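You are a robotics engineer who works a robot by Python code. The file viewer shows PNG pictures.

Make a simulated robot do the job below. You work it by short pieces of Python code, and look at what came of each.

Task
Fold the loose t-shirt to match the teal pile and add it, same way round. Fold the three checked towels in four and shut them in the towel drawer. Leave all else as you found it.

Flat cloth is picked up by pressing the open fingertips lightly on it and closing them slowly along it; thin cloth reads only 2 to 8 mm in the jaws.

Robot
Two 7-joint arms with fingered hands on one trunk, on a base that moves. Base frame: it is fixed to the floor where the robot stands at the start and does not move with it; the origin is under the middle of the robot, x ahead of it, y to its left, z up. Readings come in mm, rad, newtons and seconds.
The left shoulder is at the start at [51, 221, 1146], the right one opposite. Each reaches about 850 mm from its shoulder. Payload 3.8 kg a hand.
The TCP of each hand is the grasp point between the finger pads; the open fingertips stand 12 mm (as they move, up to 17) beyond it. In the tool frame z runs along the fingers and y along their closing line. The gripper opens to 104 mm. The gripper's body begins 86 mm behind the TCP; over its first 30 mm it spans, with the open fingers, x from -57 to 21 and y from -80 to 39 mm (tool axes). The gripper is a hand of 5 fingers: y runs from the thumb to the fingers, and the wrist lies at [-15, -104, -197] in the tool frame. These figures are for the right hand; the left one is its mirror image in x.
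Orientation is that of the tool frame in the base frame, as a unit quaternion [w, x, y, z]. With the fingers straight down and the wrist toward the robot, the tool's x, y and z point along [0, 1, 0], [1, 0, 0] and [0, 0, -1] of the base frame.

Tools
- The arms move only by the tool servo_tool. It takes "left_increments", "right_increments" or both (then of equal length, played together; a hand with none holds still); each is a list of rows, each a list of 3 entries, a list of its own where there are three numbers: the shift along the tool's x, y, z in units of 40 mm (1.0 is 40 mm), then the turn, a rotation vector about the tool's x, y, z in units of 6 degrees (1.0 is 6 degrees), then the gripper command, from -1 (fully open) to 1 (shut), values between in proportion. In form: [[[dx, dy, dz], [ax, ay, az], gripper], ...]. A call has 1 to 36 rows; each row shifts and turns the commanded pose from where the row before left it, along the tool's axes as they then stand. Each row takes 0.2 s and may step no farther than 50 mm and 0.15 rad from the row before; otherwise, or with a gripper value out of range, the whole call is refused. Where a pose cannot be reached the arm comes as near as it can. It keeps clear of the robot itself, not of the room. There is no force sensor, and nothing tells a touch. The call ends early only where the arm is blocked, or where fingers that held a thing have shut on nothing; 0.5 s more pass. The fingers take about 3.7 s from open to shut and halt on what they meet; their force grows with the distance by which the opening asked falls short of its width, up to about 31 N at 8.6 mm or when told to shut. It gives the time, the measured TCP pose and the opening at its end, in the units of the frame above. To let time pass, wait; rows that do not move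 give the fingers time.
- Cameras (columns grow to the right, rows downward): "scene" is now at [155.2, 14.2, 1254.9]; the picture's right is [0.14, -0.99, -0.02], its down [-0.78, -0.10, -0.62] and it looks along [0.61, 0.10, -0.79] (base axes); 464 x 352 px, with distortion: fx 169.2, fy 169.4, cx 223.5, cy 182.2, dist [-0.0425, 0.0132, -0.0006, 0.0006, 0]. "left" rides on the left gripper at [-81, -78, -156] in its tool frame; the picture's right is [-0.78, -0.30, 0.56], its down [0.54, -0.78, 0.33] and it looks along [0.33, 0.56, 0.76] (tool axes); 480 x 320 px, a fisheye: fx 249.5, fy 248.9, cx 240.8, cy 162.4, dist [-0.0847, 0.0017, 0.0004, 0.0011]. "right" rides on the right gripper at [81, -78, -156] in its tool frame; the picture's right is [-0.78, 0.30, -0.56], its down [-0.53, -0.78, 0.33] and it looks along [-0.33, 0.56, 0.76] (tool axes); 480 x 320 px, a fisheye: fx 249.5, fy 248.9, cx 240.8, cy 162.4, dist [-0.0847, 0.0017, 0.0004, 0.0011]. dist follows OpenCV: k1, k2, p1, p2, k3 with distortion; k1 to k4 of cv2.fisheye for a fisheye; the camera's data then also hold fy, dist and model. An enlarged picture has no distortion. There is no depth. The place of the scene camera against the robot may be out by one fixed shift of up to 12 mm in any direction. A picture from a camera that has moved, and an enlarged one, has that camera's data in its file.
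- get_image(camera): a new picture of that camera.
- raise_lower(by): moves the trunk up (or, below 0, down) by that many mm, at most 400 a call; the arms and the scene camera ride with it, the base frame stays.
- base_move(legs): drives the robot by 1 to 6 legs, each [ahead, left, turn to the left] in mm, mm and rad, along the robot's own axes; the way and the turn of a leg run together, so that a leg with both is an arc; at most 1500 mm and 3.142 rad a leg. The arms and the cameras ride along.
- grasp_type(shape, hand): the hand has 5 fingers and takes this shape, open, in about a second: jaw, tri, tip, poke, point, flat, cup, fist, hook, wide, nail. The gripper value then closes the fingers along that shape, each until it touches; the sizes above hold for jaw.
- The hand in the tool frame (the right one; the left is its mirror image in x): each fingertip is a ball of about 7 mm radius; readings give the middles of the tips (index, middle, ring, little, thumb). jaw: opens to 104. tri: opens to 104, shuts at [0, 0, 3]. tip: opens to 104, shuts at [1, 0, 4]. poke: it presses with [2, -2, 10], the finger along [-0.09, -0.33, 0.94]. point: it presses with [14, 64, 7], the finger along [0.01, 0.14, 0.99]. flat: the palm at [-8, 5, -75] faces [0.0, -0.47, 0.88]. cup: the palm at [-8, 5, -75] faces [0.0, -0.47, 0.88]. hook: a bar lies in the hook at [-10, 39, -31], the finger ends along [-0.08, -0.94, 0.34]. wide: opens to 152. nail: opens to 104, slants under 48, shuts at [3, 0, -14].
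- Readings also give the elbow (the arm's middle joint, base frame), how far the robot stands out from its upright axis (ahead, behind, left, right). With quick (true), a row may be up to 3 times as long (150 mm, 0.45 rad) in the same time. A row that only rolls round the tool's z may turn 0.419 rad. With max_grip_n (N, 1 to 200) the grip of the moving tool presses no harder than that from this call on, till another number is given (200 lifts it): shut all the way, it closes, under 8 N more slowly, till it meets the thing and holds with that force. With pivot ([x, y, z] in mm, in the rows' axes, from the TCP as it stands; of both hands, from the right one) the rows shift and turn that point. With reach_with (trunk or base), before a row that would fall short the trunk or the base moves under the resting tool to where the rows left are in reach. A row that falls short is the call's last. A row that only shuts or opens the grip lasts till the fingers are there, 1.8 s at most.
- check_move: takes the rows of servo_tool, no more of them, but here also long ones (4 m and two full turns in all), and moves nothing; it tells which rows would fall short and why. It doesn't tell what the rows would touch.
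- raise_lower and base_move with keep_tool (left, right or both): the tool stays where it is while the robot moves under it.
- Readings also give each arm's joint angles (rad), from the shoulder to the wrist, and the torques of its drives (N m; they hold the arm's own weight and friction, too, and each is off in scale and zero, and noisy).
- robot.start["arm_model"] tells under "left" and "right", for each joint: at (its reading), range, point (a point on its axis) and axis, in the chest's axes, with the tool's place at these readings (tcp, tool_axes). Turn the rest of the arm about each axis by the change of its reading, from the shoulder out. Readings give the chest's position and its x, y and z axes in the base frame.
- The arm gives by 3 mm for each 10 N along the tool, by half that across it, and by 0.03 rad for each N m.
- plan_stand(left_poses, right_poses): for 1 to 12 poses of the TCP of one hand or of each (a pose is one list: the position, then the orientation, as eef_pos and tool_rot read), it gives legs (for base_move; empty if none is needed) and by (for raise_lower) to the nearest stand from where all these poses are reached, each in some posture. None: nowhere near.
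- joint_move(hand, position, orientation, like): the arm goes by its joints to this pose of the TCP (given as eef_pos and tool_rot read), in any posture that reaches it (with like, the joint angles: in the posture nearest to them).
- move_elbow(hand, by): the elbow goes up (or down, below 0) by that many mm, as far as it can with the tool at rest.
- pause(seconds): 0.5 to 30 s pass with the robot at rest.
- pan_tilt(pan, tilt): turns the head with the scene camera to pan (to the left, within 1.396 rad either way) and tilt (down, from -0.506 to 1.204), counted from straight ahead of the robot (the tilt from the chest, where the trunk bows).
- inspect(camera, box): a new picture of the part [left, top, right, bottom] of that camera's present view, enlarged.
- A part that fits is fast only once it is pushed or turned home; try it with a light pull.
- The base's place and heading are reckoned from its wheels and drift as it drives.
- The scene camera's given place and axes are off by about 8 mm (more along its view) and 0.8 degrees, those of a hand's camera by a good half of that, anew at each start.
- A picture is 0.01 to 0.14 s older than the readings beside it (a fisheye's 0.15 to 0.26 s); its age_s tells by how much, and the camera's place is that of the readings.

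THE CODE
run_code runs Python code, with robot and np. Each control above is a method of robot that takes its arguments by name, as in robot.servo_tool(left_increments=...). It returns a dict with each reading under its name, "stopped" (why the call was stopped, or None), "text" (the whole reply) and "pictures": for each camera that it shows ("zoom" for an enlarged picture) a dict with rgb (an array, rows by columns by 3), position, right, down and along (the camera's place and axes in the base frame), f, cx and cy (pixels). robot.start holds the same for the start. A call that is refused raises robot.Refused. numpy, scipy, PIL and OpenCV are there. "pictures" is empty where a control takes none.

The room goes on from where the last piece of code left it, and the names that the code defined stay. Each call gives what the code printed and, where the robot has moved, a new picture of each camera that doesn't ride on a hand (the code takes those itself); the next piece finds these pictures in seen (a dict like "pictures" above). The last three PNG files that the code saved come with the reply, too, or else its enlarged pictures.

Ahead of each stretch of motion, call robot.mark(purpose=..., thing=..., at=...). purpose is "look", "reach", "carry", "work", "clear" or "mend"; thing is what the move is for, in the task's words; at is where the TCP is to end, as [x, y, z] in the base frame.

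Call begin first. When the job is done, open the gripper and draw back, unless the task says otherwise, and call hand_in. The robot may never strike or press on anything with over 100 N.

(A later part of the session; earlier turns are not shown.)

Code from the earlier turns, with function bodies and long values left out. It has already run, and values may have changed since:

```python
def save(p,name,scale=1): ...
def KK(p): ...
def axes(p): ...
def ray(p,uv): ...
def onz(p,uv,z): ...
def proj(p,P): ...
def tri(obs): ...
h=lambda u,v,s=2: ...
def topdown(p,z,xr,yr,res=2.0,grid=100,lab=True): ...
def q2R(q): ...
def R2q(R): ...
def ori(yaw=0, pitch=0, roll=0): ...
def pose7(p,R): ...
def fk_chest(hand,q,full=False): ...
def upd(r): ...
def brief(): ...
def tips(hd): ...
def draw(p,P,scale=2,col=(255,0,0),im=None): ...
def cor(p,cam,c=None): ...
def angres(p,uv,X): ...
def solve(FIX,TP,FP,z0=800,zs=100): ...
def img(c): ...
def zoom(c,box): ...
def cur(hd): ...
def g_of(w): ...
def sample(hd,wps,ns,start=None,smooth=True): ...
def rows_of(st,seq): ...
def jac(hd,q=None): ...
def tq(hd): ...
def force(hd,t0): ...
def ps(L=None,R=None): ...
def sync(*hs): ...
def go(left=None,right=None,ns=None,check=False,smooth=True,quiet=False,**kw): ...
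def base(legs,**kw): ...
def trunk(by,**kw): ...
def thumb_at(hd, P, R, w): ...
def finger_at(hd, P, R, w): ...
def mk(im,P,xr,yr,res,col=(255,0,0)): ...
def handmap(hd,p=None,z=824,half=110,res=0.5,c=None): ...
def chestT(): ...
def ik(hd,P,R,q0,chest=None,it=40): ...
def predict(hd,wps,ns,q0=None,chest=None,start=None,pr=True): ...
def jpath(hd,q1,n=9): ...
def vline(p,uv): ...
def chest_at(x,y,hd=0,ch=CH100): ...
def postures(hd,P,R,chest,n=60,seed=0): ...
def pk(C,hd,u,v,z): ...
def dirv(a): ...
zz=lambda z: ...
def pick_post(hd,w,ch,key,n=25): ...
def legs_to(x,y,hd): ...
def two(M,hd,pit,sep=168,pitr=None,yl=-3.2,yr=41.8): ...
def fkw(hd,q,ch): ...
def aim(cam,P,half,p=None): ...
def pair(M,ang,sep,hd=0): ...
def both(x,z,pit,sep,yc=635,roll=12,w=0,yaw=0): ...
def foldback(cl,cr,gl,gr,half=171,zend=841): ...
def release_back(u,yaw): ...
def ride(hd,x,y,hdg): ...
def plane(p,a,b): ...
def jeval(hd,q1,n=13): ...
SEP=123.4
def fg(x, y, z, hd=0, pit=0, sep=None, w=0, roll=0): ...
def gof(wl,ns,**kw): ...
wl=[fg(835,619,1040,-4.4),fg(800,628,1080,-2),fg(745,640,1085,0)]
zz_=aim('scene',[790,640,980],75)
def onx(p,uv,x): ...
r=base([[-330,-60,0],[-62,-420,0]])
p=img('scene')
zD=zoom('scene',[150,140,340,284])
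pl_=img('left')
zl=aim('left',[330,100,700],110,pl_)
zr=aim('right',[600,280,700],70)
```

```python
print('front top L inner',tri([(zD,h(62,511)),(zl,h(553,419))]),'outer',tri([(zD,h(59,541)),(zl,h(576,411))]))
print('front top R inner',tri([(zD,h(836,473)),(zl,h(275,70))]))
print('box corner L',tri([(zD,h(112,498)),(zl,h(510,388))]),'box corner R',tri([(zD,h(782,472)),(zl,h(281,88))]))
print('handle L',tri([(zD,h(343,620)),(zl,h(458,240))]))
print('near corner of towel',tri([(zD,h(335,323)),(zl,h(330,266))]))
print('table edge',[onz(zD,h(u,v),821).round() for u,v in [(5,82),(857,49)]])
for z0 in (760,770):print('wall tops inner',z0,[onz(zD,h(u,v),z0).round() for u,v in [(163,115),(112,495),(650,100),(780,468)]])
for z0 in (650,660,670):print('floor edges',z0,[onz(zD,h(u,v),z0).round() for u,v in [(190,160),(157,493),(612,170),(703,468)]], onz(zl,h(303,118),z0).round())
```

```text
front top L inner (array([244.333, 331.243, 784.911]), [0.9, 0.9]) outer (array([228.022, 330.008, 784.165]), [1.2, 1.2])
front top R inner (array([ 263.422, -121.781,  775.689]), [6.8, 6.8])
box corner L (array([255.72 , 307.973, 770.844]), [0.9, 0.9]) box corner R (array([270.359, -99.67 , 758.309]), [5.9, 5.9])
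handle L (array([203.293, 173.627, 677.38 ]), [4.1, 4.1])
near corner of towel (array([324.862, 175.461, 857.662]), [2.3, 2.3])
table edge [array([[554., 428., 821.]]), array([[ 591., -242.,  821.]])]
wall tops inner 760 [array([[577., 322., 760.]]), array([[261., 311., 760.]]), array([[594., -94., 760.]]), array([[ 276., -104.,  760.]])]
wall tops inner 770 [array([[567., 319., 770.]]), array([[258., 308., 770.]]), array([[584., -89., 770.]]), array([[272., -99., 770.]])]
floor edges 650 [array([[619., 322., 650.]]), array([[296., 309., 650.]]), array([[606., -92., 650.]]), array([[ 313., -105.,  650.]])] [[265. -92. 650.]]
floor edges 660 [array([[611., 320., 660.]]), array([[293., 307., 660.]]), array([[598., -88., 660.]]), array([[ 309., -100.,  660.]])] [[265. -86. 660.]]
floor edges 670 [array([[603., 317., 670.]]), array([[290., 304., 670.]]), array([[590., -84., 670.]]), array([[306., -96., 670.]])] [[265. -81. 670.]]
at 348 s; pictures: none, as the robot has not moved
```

```python
HD=2.0
def dl(y,z,pit,w=0,x0=352): return fg(x0-(y-100)*np.tan(np.radians(HD)),y,z,HD,pit,w=w)
wl=[dl(265,975,0),dl(286,902,0),dl(248,873,4),dl(190,823,8),dl(120,753,11),dl(66,697,12),dl(44,678,12)]
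ns=[5,4,3,3,4,3,3]
predict('left',[w[0] for w in wl],ns);predict('right',[w[1] for w in wl],ns)
if gof(wl,ns,check=True):
    gof(wl[:3],ns[:3])
    save(aim('scene',[420,230,760],60),'z.png',2)
    save(np.hstack([img('left')['rgb'],img('right')['rgb']]),'h.png',1)
```

```text
left [346. 265. 975.] e 0 0.00 elb [ 166.  584. 1011.] wr [ 357.  370. 1172.] [ 0.9   0.81 -0.57  2.12  1.59 -1.56 -0.5 ]
left [346. 286. 902.] e 0 0.00 elb [126. 602. 996.] wr [ 357.  391. 1099.] [ 0.7   0.9  -0.57  2.12  1.53 -1.42 -0.67]
left [347. 248. 873.] e 0 0.00 elb [149. 573. 979.] wr [ 359.  339. 1077.] [ 0.75  0.77 -0.71  2.08  1.36 -1.44 -0.58]
left [349. 190. 823.] e 0 0.00 elb [172. 525. 955.] wr [ 361.  266. 1033.] [ 0.79  0.58 -0.9   1.97  1.14 -1.42 -0.5 ]
left [351. 120. 753.] e 0 0.00 elb [187. 461. 933.] wr [364. 185. 967.] [ 0.8   0.35 -1.06  1.72  0.95 -1.34 -0.48]
left [353.  66. 697.] e 0 0.00 elb [190. 406. 923.] wr [366. 128. 912.] [ 0.79  0.16 -1.15  1.46  0.86 -1.22 -0.51]
left [354.  44. 678.] e 0 0.00 elb [190. 382. 922.] wr [367. 106. 893.] [ 0.79  0.09 -1.17  1.34  0.84 -1.17 -0.53]
right [470. 269. 975.] e 0 0.00 elb [ 287.  -70. 1060.] wr [ 488.  165. 1172.] [ 1.35  0.13 -0.96  1.29  1.41 -1.44 -0.61]
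right [469. 290. 902.] e 0 0.00 elb [ 276.  -57. 1032.] wr [ 487.  186. 1099.] [ 1.25  0.09 -1.02  1.22  1.35 -1.32 -0.67]
right [470. 252. 873.] e 0 0.00 elb [ 261.  -95. 1006.] wr [ 489.  135. 1062.] [ 1.14  0.21 -0.98  1.32  1.39 -1.27 -0.76]
right [472. 194. 823.] e 0 0.00 elb [ 233. -138.  978.] wr [ 492.   64. 1004.] [ 1.    0.36 -0.93  1.35  1.47 -1.21 -0.95]
right [475. 124. 753.] e 0 0.00 elb [ 203. -166.  958.] wr [494. -15. 927.] [ 0.87  0.45 -0.86  1.25  1.58 -1.18 -1.24]
right [477.  70. 697.] e 0 0.00 elb [ 193. -170.  950.] wr [496. -72. 868.] [ 0.82  0.47 -0.82  1.07  1.66 -1.19 -1.49]
right [477.  48. 678.] e 0 0.00 elb [ 192. -169.  949.] wr [497. -94. 849.] [ 0.81  0.46 -0.8   0.98  1.68 -1.21 -1.58]
max step 36 mm 0.023 rad; every row is in reach
left at [347.6 249.4 872.9] err [ 0.8  1.4 -0.1] ang 0.003 w 4.8
right at [470.2 253.7 872.9] err [ 0.   1.4 -0.1] ang 0.007 w 1.7
at 352 s; pictures: scene, z.png, h.png
```

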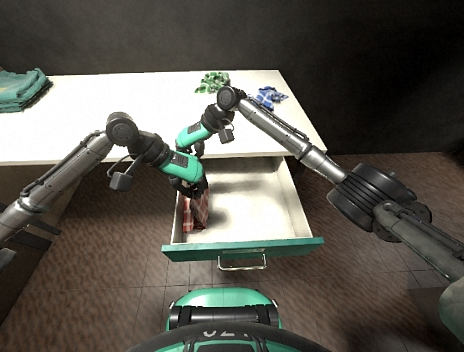

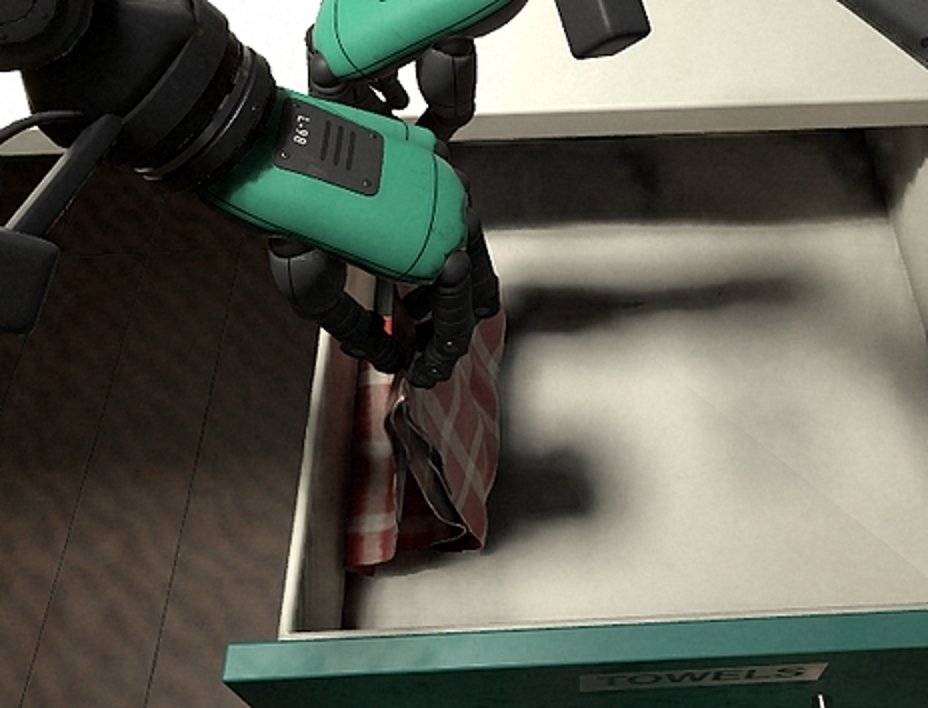

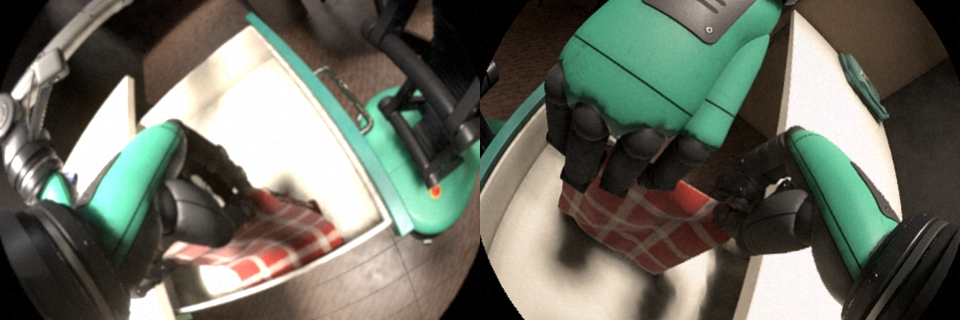

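```python
gof([dl(190,824,8),dl(122,755,11),dl(66,700,12)],[3,4,4])
z=aim('scene',[420,150,690],55);save(z,'z.png',2)
pl_=img('left');pr=img('right');save(np.hstack([pl_['rgb'],pr['rgb']]),'h.png',2);brief()
```

```text
left at [354.9  66.4 700.6] err [1.7 0.4 0.6] ang 0.004 w 3.4
right at [475.7  70.1 699.2] err [-0.8 -0.2 -0.8] ang 0.003 w 1.7
left [354.9  66.4 700.6] ypr [-87.8 -11.9  -0.1] w 3.4 elb [190.0, 406.1, 922.9] q [0.791, 0.164, -1.14, 1.464, 0.857, -1.236, -0.508]
right [475.7  70.1 699.2] ypr [91.9 12.1  0.1] w 1.7 elb [190.7, -172.0, 949.0] q [0.81, 0.473, -0.81, 1.086, 1.655, -1.196, -1.477]
t 354.9 base [-43.0, 158.6, 0.008] chest [-33.9, 161.5, 1153.2] [0.9901, 0.0079, -0.1401] trunk [-226.0, 230.0] out [580.0, 380.0, 350.0, 410.0]
at 355 s; pictures: scene, z.png, h.png
```

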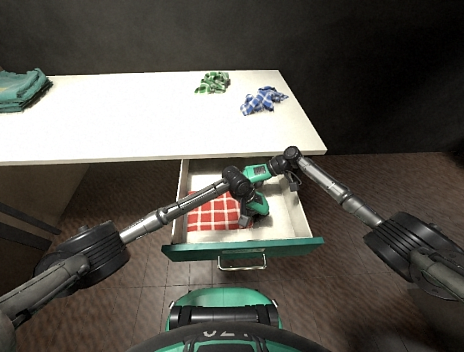

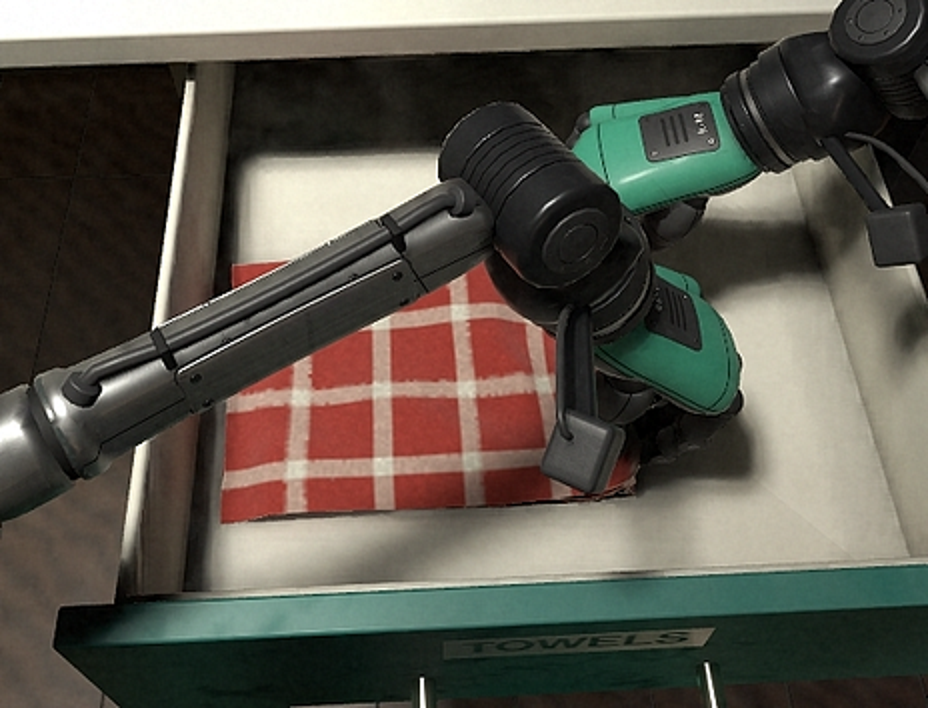

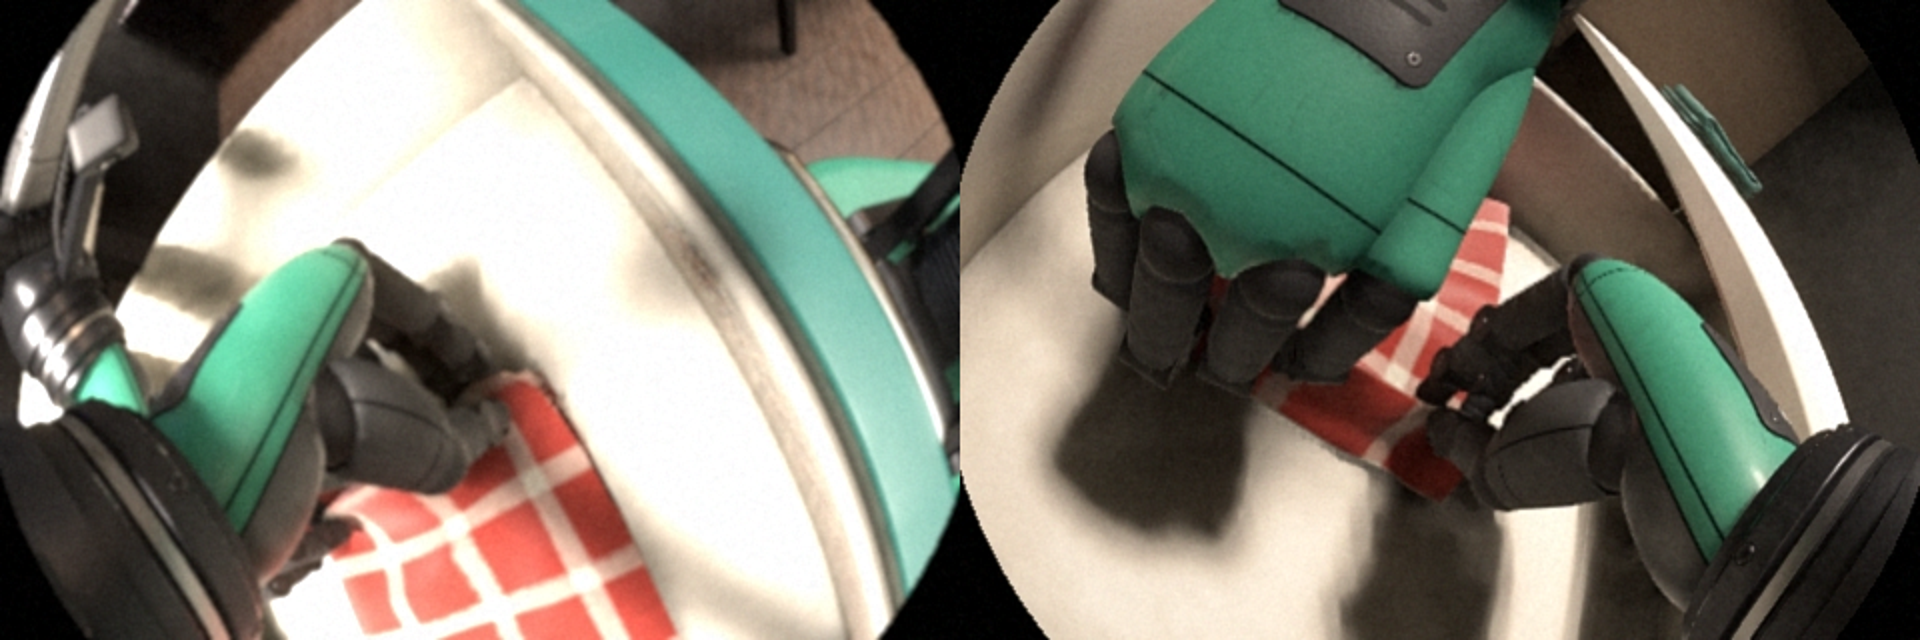

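```python
zr=aim('right',[480,90,670],75,pr);save(zr,'r.png',2)
zl=aim('left',[345,80,680],60,pl_);save(zl,'l.png',2)
print('floor',tri([(zl if 0 else pl_,h(523,78)),(z,h(910,556))]) if 0 else '')
```

```text
floor
at 355 s; pictures: r.png, l.png
```

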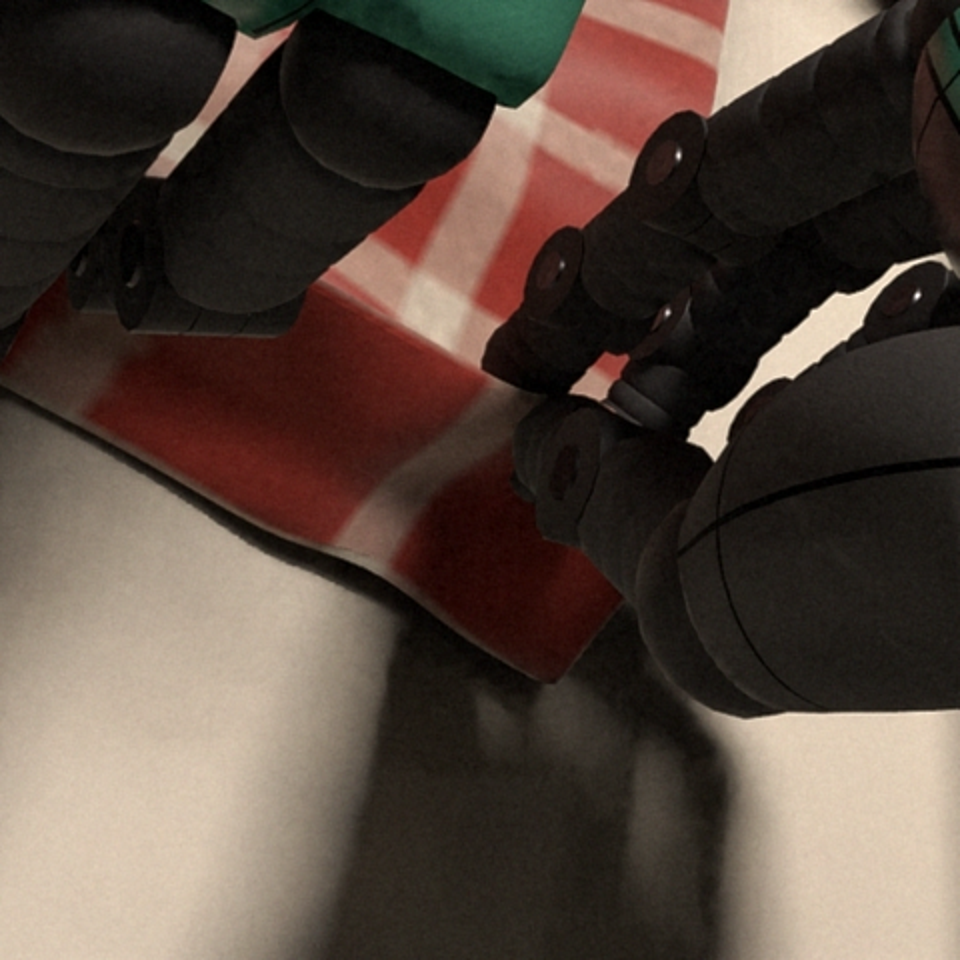

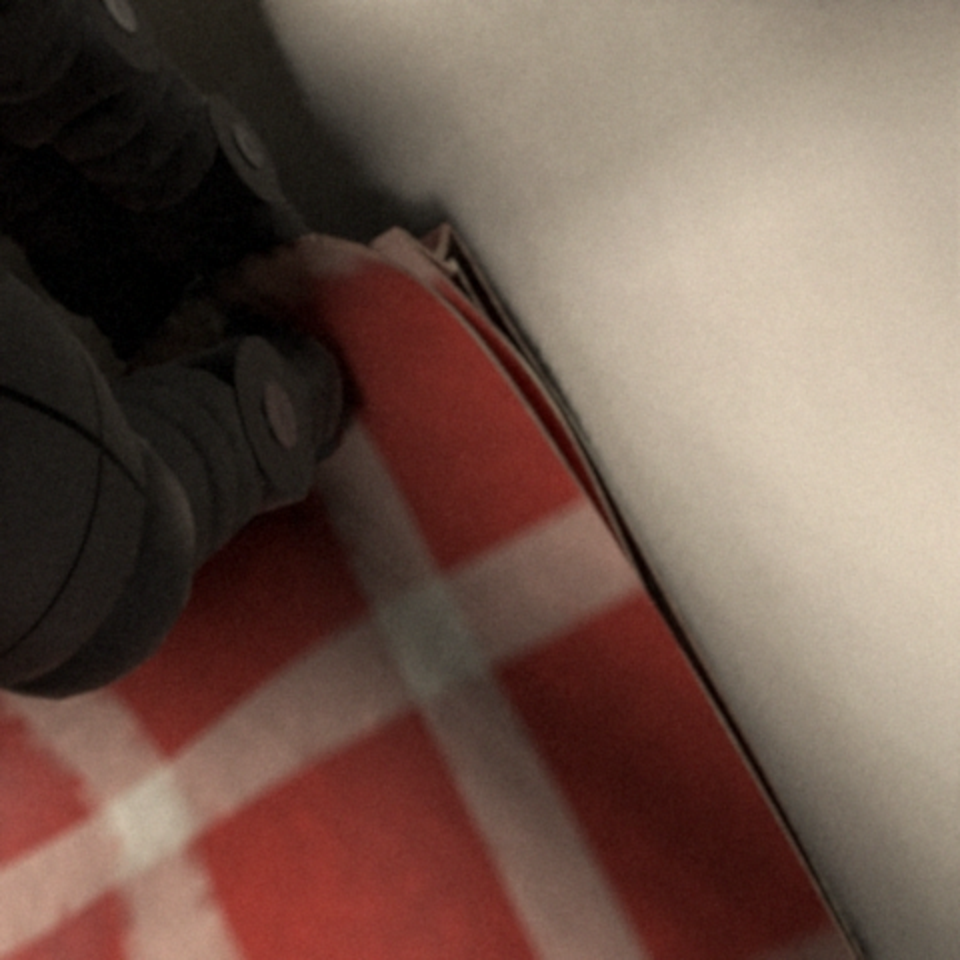

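```python
a=[dl(54,686,12),dl(44,686,12,w=24),dl(28,700,8,w=30),dl(30,850,0,w=36)]
WL=[w[0] for w in a]+[([400,210,905],ori(-55,0,0),38),([440,350,930],ori(-20,5,0),38)]
WR=[(dl(58,699,12)[1][0],)+dl(58,699,12)[1][1:]]+[(dl(48,699,12)[1][0],a[1][1][1],24)]+[w[1] for w in a[2:]]+[([470,-40,920],ori(45,3,0),44),([480,-110,960],ori(0,5,0),50)]
ns=[2,4,2,5,6,6]
predict('left',WL,ns);predict('right',WR,ns)
if go(left=WL,right=WR,ns=ns,check=True):
    robot.mark(purpose='clear',thing='red checked towel',at=[440,350,930])
    go(left=WL,right=WR,ns=ns)
    z=aim('scene',[420,150,690],55);save(z,'z.png',2);brief()
    zb=aim('scene',[910,-40,850],24);save(zb,'b.png',2)
    zg=aim('scene',[1120,200,850],22);save(zg,'g.png',2)
```

```text
left [354.  54. 686.] e 0 0.00 elb [189. 393. 921.] wr [366. 116. 901.] [ 0.78  0.12 -1.16  1.39  0.84 -1.2  -0.52]
left [354.  44. 686.] e 0 0.00 elb [191. 383. 922.] wr [367. 106. 901.] [ 0.79  0.09 -1.16  1.36  0.83 -1.19 -0.52]
left [355.  28. 700.] e 0 0.00 elb [190. 382. 921.] wr [367. 105. 910.] [ 0.79  0.08 -1.14  1.38  0.86 -1.16 -0.53]
left [354.  30. 850.] e 0 0.00 elb [212. 407. 943.] wr [ 366.  135. 1047.] [ 0.88  0.16 -0.98  1.72  0.99 -1.36 -0.39]
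left [400. 210. 905.] e 0 0.00 elb [166. 531. 953.] wr [ 352.  304. 1102.] [ 0.74  0.58 -0.65  2.1   0.95 -1.45  0.  ]
left [440. 350. 930.] e 0 0.00 elb [105. 595. 972.] wr [ 331.  406. 1117.] [ 0.53  0.84 -0.33  2.22  0.79 -1.4   0.39]
right [477.  62. 699.] e 0 0.00 elb [ 191. -174.  950.] wr [497. -80. 870.] [ 0.81  0.48 -0.8   1.08  1.66 -1.2  -1.49]
right [477.  52. 699.] e 0 0.00 elb [ 190. -178.  951.] wr [497. -90. 870.] [ 0.81  0.49 -0.8   1.07  1.67 -1.22 -1.51]
right [478.  32. 700.] e 0 0.00 elb [ 190. -188.  957.] wr [497. -98. 881.] [ 0.82  0.53 -0.82  1.1   1.63 -1.22 -1.47]
right [478.  34. 850.] e 0 0.00 elb [ 207. -221. 1006.] wr [ 496.  -70. 1047.] [ 1.01  0.67 -0.83  1.47  1.56 -1.41 -1.04]
right [470. -40. 920.] e 0 0.00 elb [ 128. -305. 1043.] wr [ 399. -132. 1111.] [ 0.84  1.07 -0.65  1.94  1.34 -1.12 -0.14]
right [ 480. -110.  960.] e 0 0.00 elb [ 108. -323. 1068.] wr [ 359. -125. 1147.] [ 0.84  1.19 -0.6   2.11  0.88 -1.29  0.76]
max step 41 mm 0.137 rad; every row is in reach
left at [439.6 350.6 929.5] err [-0.4  0.6 -0.5] ang 0.003 w 36.5
right at [ 480.6 -109.7  960.8] err [0.6 0.3 0.8] ang 0.005 w 48.7
left [439.6 350.6 929.5] ypr [-20.    4.9  -0. ] w 36.5 elb [104.2, 593.9, 971.0] q [0.524, 0.834, -0.326, 2.22, 0.792, -1.4, 0.38]
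right [ 480.6 -109.7  960.8] ypr [-0.3  5.   0.2] w 48.7 elb [107.9, -322.1, 1065.9] q [0.82, 1.176, -0.578, 2.112, 0.878, -1.299, 0.761]
t 360.5 base [-43.0, 158.7, 0.008] chest [-34.3, 161.8, 1154.0] [0.9903, 0.0078, -0.139] trunk [-226.0, 230.0] out [580.0, 380.0, 510.0, 560.0]
at 360 s; pictures: scene, z.png, b.png, g.png
```

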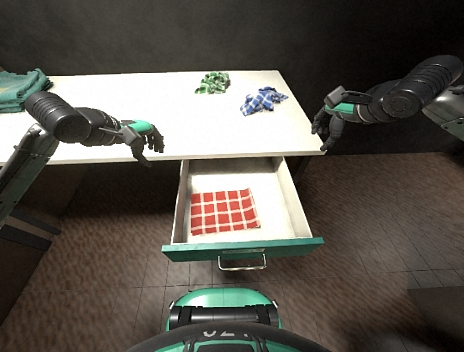

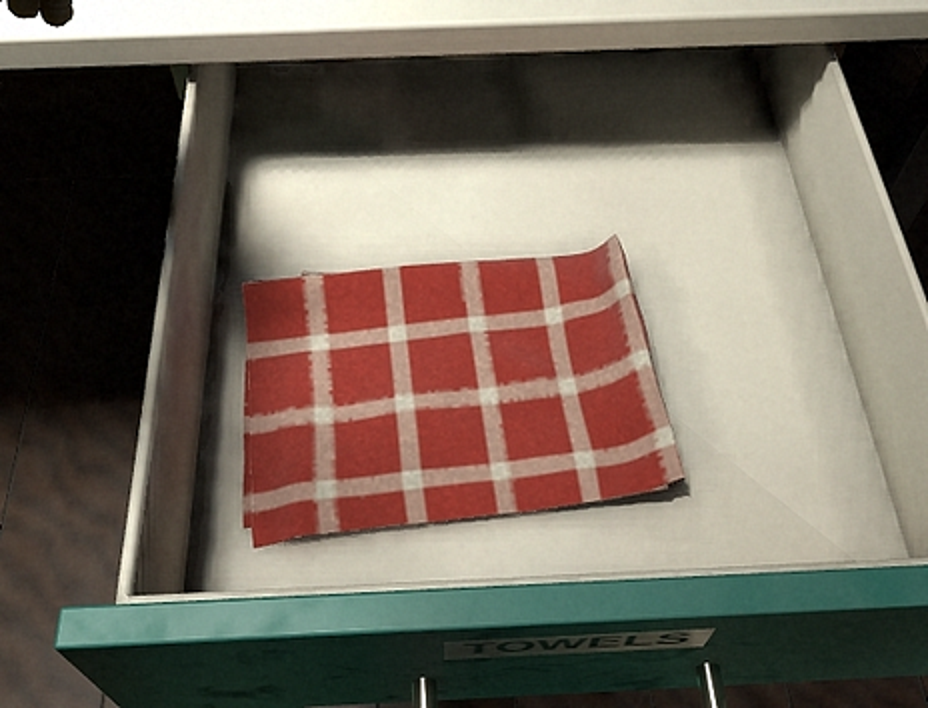

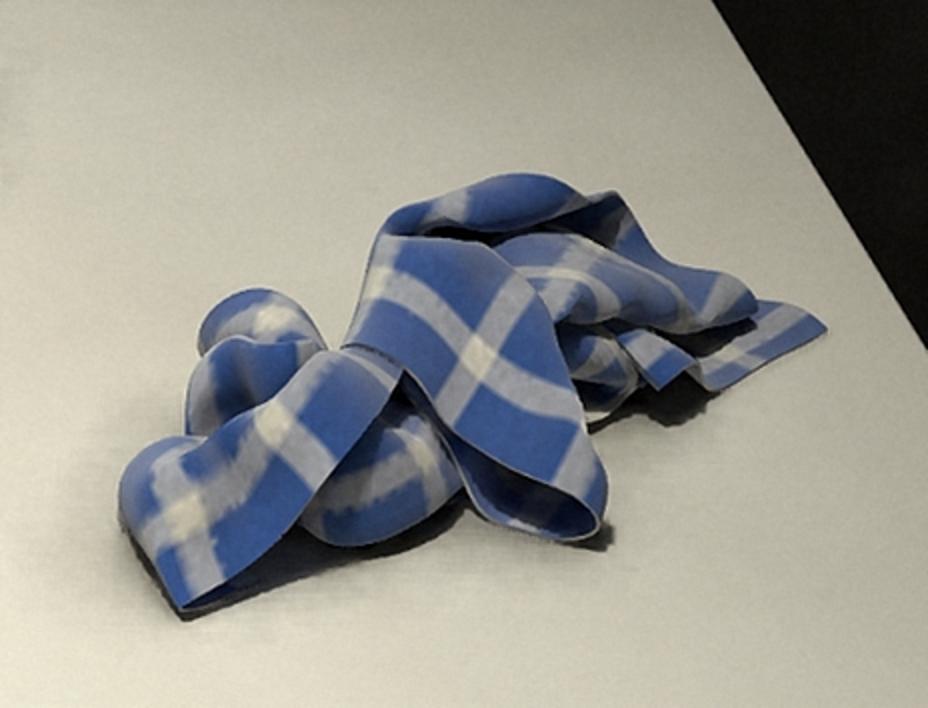

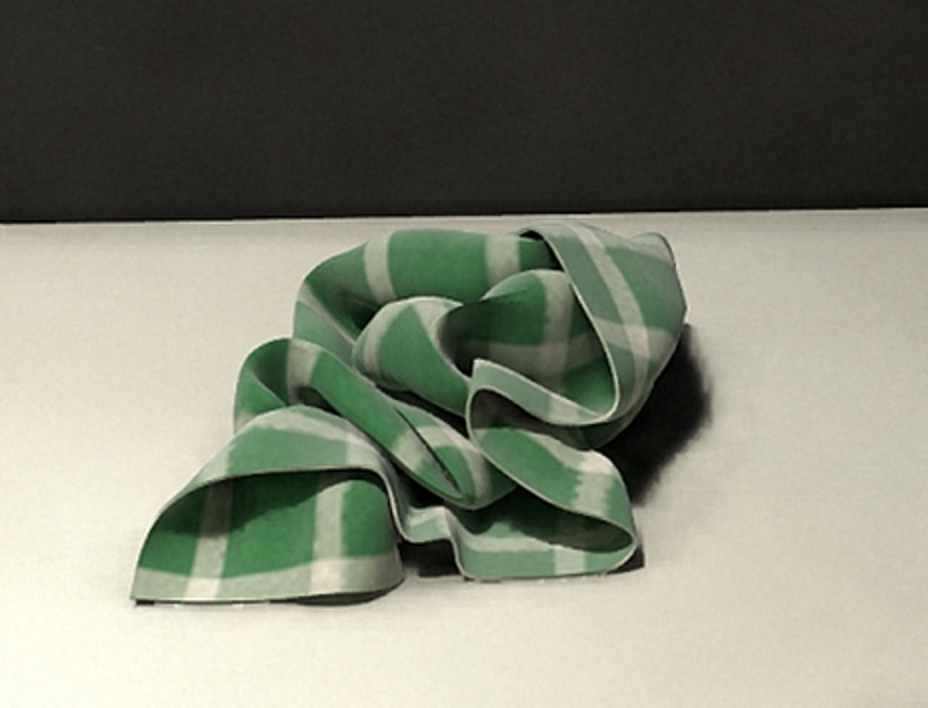

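```python
z1=aim('scene',[410,255,660],22);save(z1,'z.png',2)
pl_=img('left');zl=aim('left',[410,250,660],60,pl_);save(zl,'l.png',2)
pr=img('right');zr=aim('right',[420,190,660],60,pr);save(zr,'r.png',2)
```

```text
at 360 s; pictures: z.png, l.png, r.png
```

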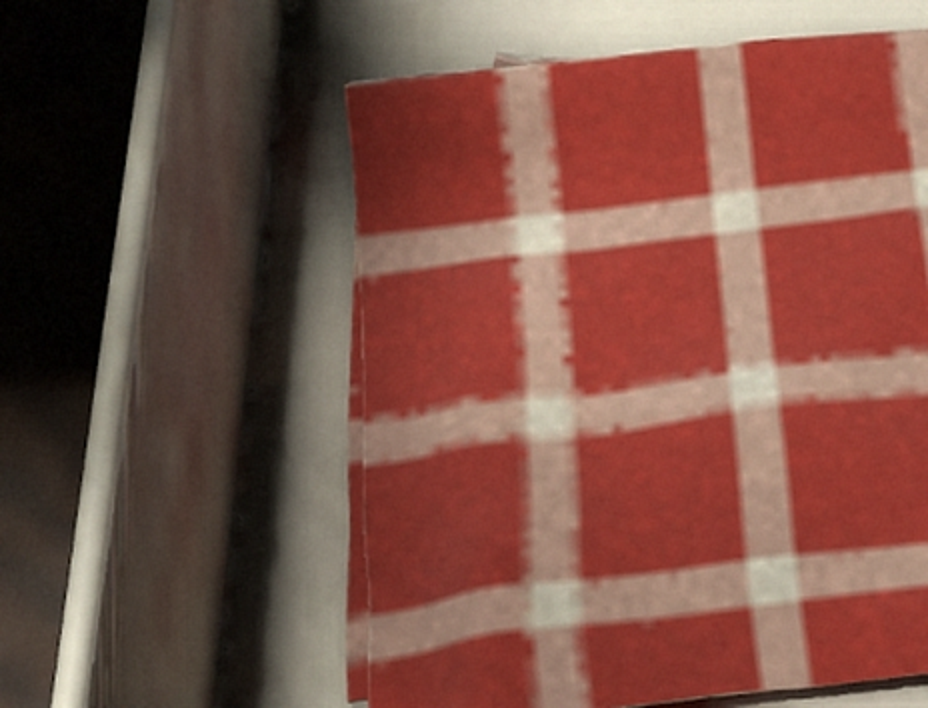

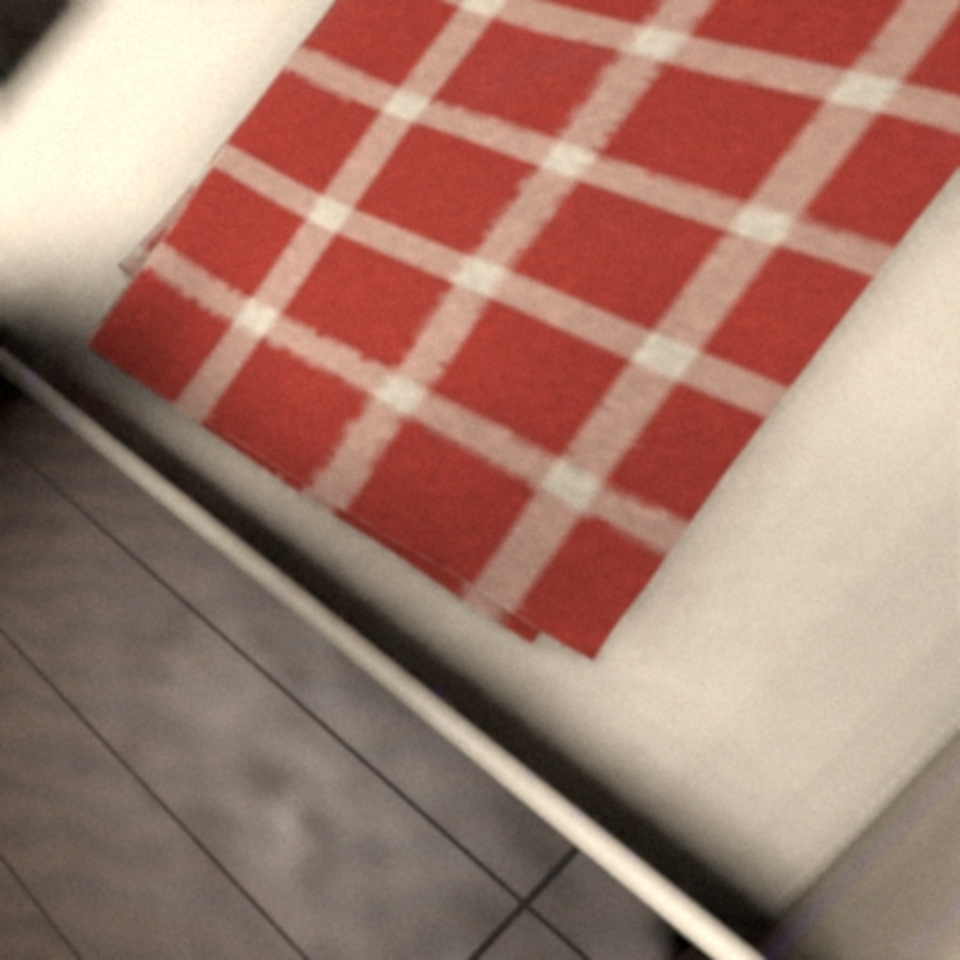

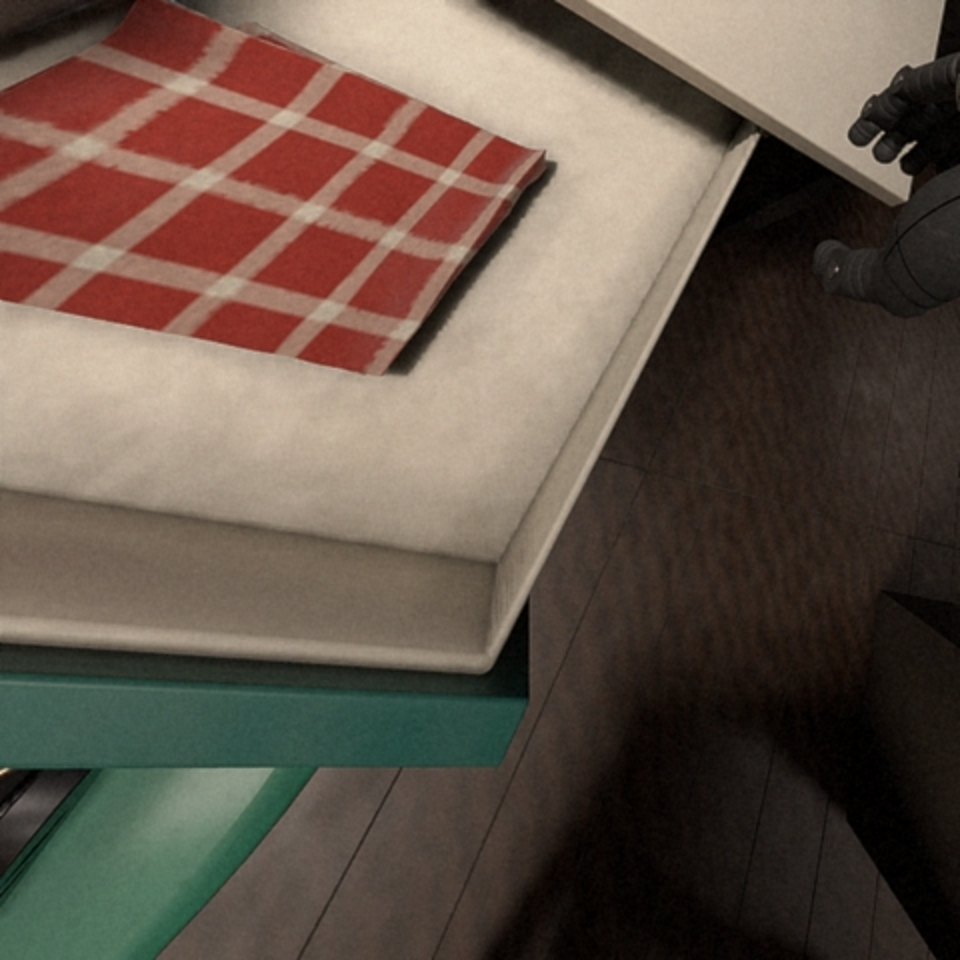

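```python
from scipy.ndimage import gaussian_filter
zs=aim('scene',[415,165,660],36)
zl2=aim('left',[415,170,660],75);zr2=aim('right',[415,170,660],55)
save(zs,'z.png',2);save(zl2,'l.png',2);save(zr2,'r.png',2)
def blob(p,P,rad=9,sig=2.5):
    u=proj(p,[P])[0];g=gaussian_filter(p['rgb'][...,1].astype(float),sig);x0,y0=int(round(u[0])),int(round(u[1]))
    if not(rad<x0<g.shape[1]-rad and rad<y0<g.shape[0]-rad): return None
    w=g[y0-rad:y0+rad+1,x0-rad:x0+rad+1];t=np.clip(w-(w.max()-0.25*(w.max()-w.min())),0,None);yy,xx=np.mgrid[-rad:rad+1,-rad:rad+1]
    return np.array([x0+(t*xx).sum()/t.sum(),y0+(t*yy).sum()/t.sum()])
cross=[(319,343),(398,333),(477,324),(553,315),(322,414),(404,404),(488,396),(568,386),(324,489),(412,480),(501,471),(586,460)]
for c in cross:
    P=onz(z,h(*c),668)[0]
    obs=[(p,blob(p,P)) for p in (zs,zl2,zr2)];obs=[o for o in obs if o[1] is not None]
    r=tri(obs);print(np.round(r[0],1),r[1])
```

```text
[445.3 243.4 666.1] [2.4, 6.0, 8.3]
[453.1 194.4 663.8] [2.1, 6.0, 8.0]
[459.6 142.8 663.4] [1.7, 5.5, 7.1]
[464.   92.7 665.7] [1.3, 5.0, 6.2]
[394.5 237.9 668. ] [2.2, 4.6, 6.6]
[401.5 188.7 668.9] [2.2, 4.9, 6.8]
[407.8 137.6 665.6] [2.5, 4.8, 6.8]
[412.5  88.5 668. ] [2.3, 4.7, 6.4]
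[341.8 231.9 674.7] [1.1, 1.1]
[351.4 183.7 671.5] [2.5, 4.1, 6.3]
[357.2 132.5 669.1] [2.7, 3.9, 6.0]
[362.7  83.7 671.7] [2.8, 3.9, 5.9]
at 360 s; pictures: z.png, l.png, r.png
```

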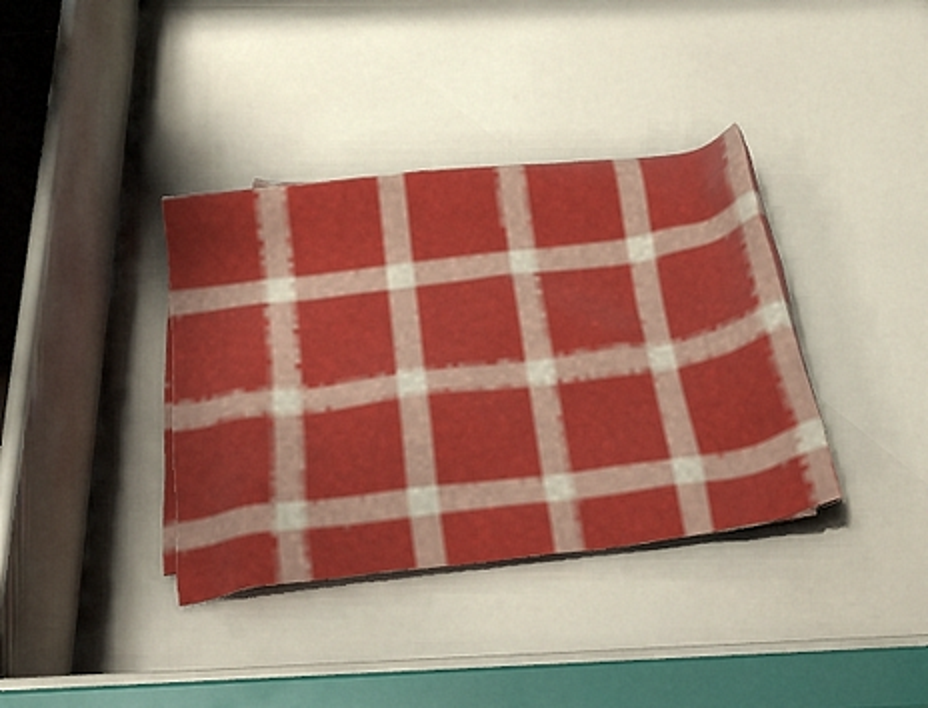

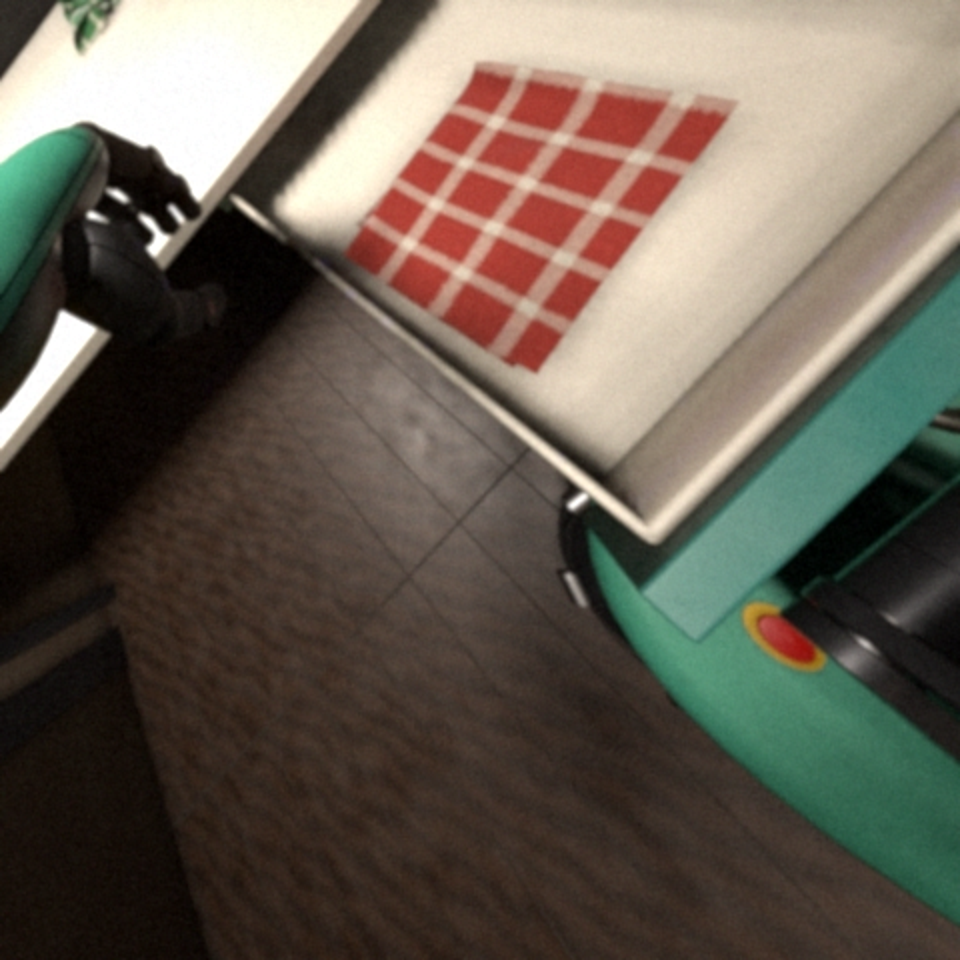

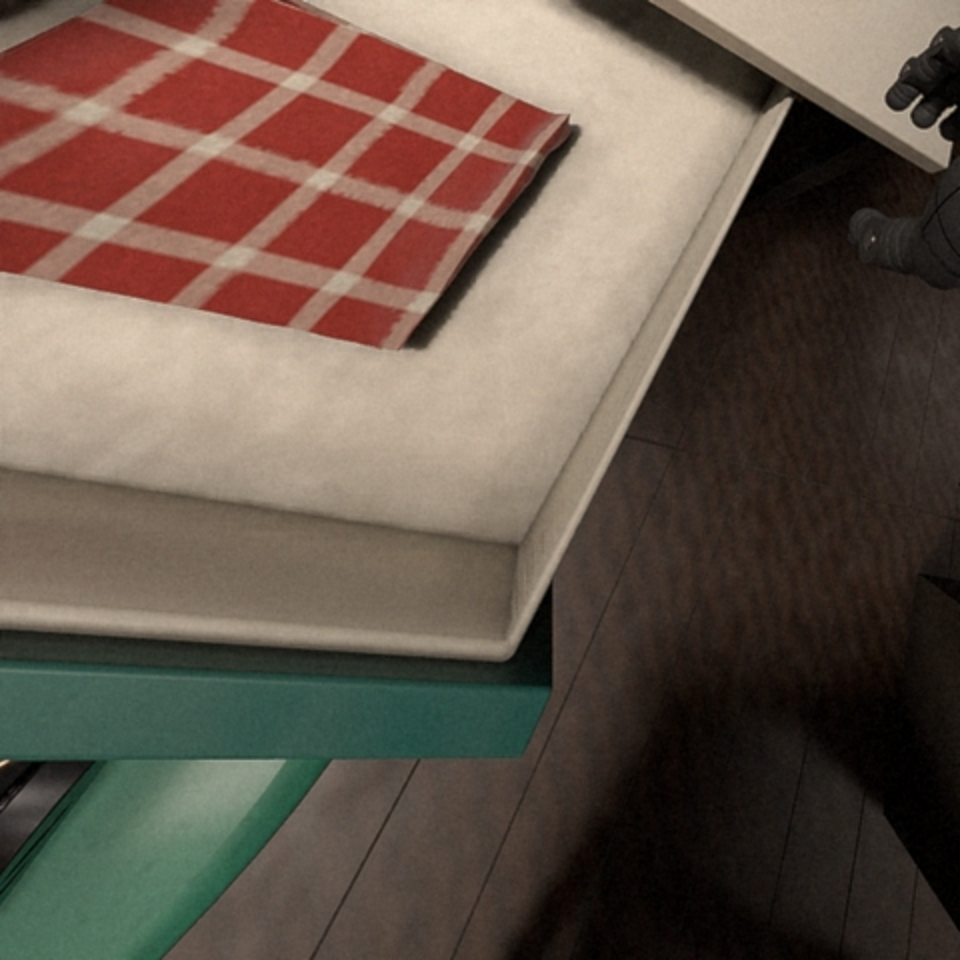

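```python
def gam(p,g=0.55): return (255*(p['rgb']/255.)**g).astype(np.uint8)
a=aim('scene',[325,230,665],13);b=aim('scene',[340,80,665],13)
save(np.vstack([gam(a)[80:280],gam(b)[80:280]]),'z.png',2)
c=aim('right',[450,40,670],28);save(gam(c,.7),'r.png',2)
d=aim('left',[490,250,662],18);save(gam(d,.8),'l.png',2)
```

```text
at 360 s; pictures: z.png, r.png, l.png
```

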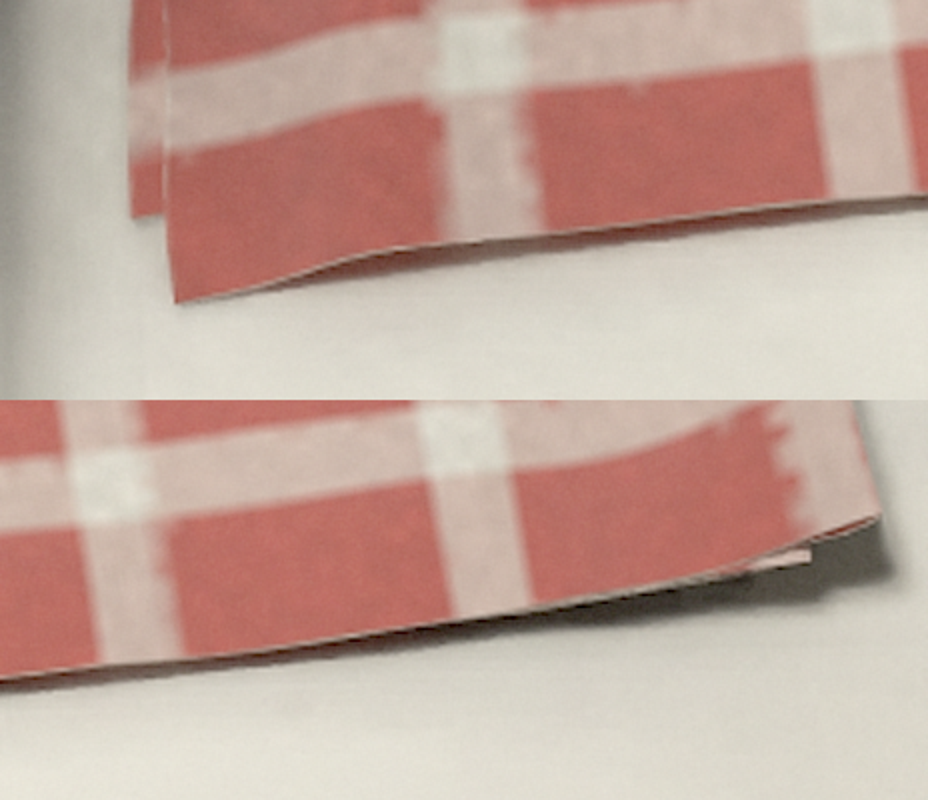

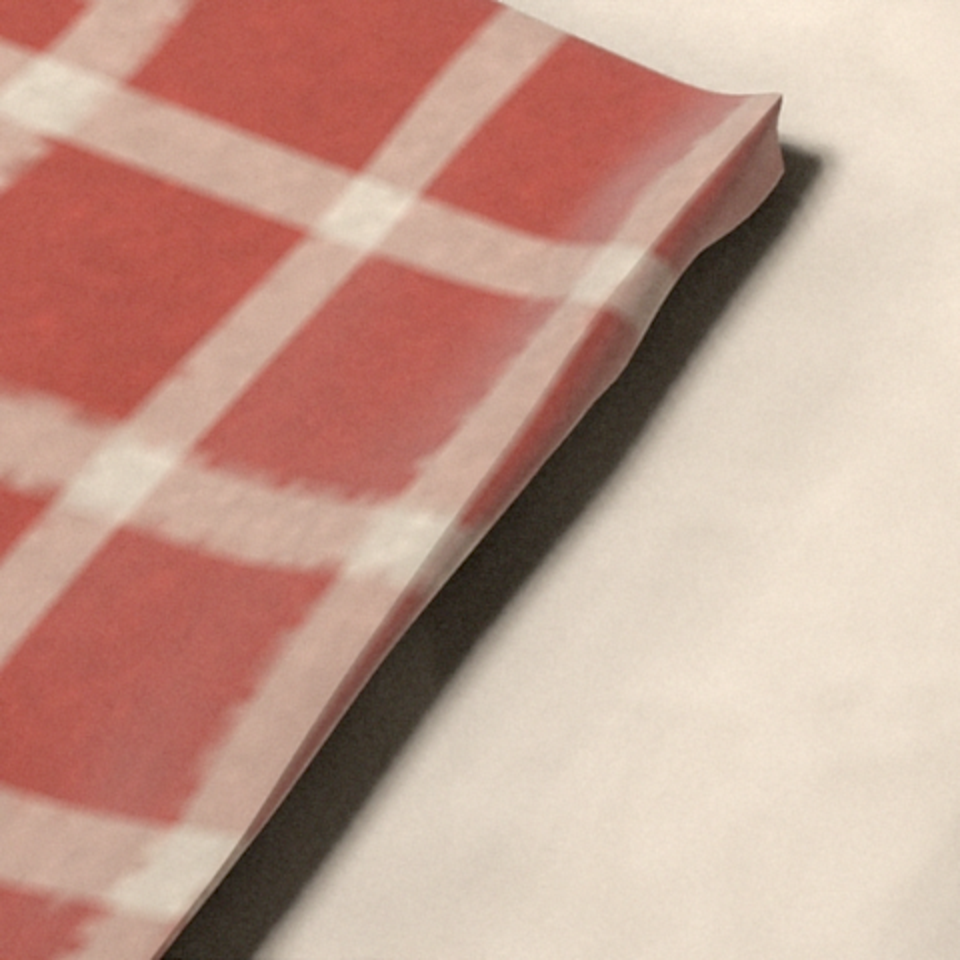

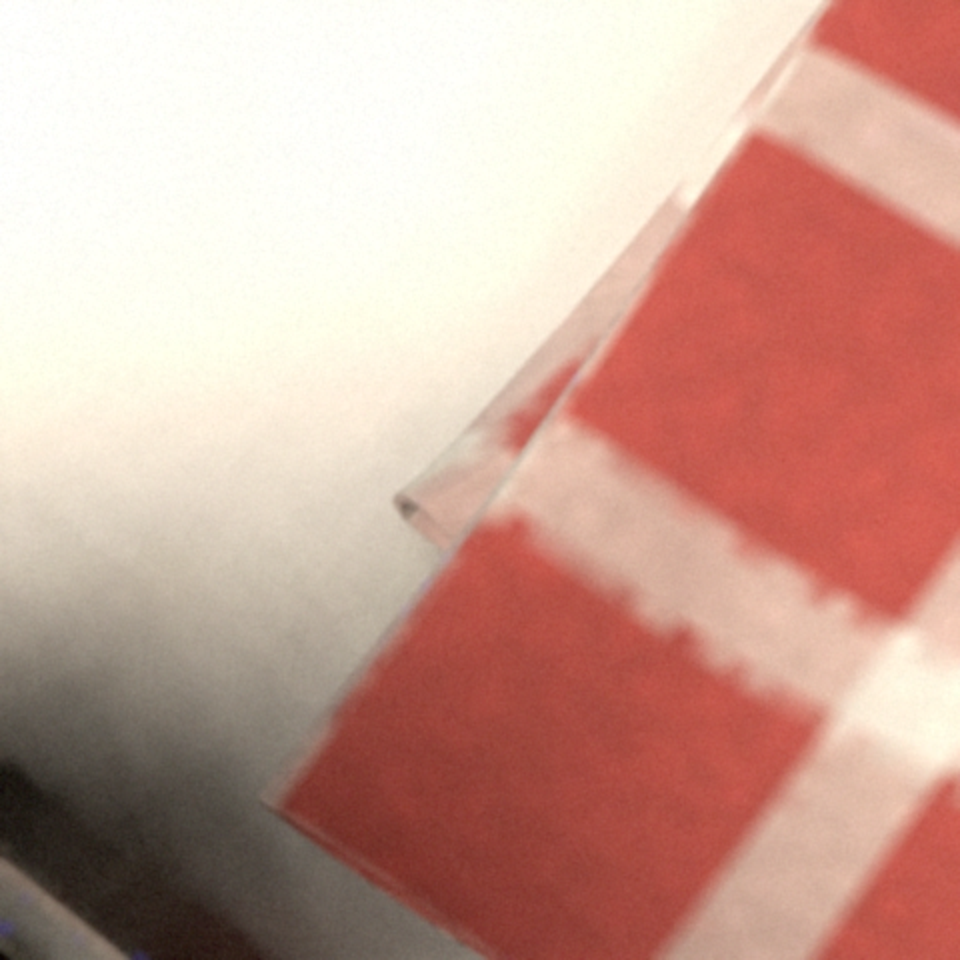

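```python
zg0=zg;zb0=zb
robot.mark(purpose='reach',thing='green checked towel',at=[1005,300,835])
upd(robot.pan_tilt(pan=0.0,tilt=0.65))
r=base([[50,420,0],[335,50,-0.008]]);print(r['stopped']);brief()
p=img('scene');save(p,'s.png',2)
zg=aim('scene',[1080,230,850],22,p);save(zg,'g.png',2)
pr=img('right');zr=aim('right',[1040,260,840],60,pr);save(zr,'r.png',2)
```

```text
None
left [810.  822.4 929.9] ypr [-20.5   4.9  -0.2] w 36.5 elb [477.1, 1069.1, 971.1] q [0.522, 0.834, -0.325, 2.22, 0.794, -1.398, 0.38]
right [846.5 362.2 961.1] ypr [-0.6  4.9  0.1] w 48.7 elb [473.1, 153.0, 1065.9] q [0.82, 1.176, -0.579, 2.112, 0.88, -1.299, 0.757]
t 367.1 base [324.8, 638.5, 0.001] chest [334.0, 637.9, 1154.1] [0.9904, -0.0009, -0.138] trunk [-227.0, 230.0] out [580.0, 350.0, 510.0, 560.0]
at 367 s; pictures: scene, s.png, g.png, r.png
```

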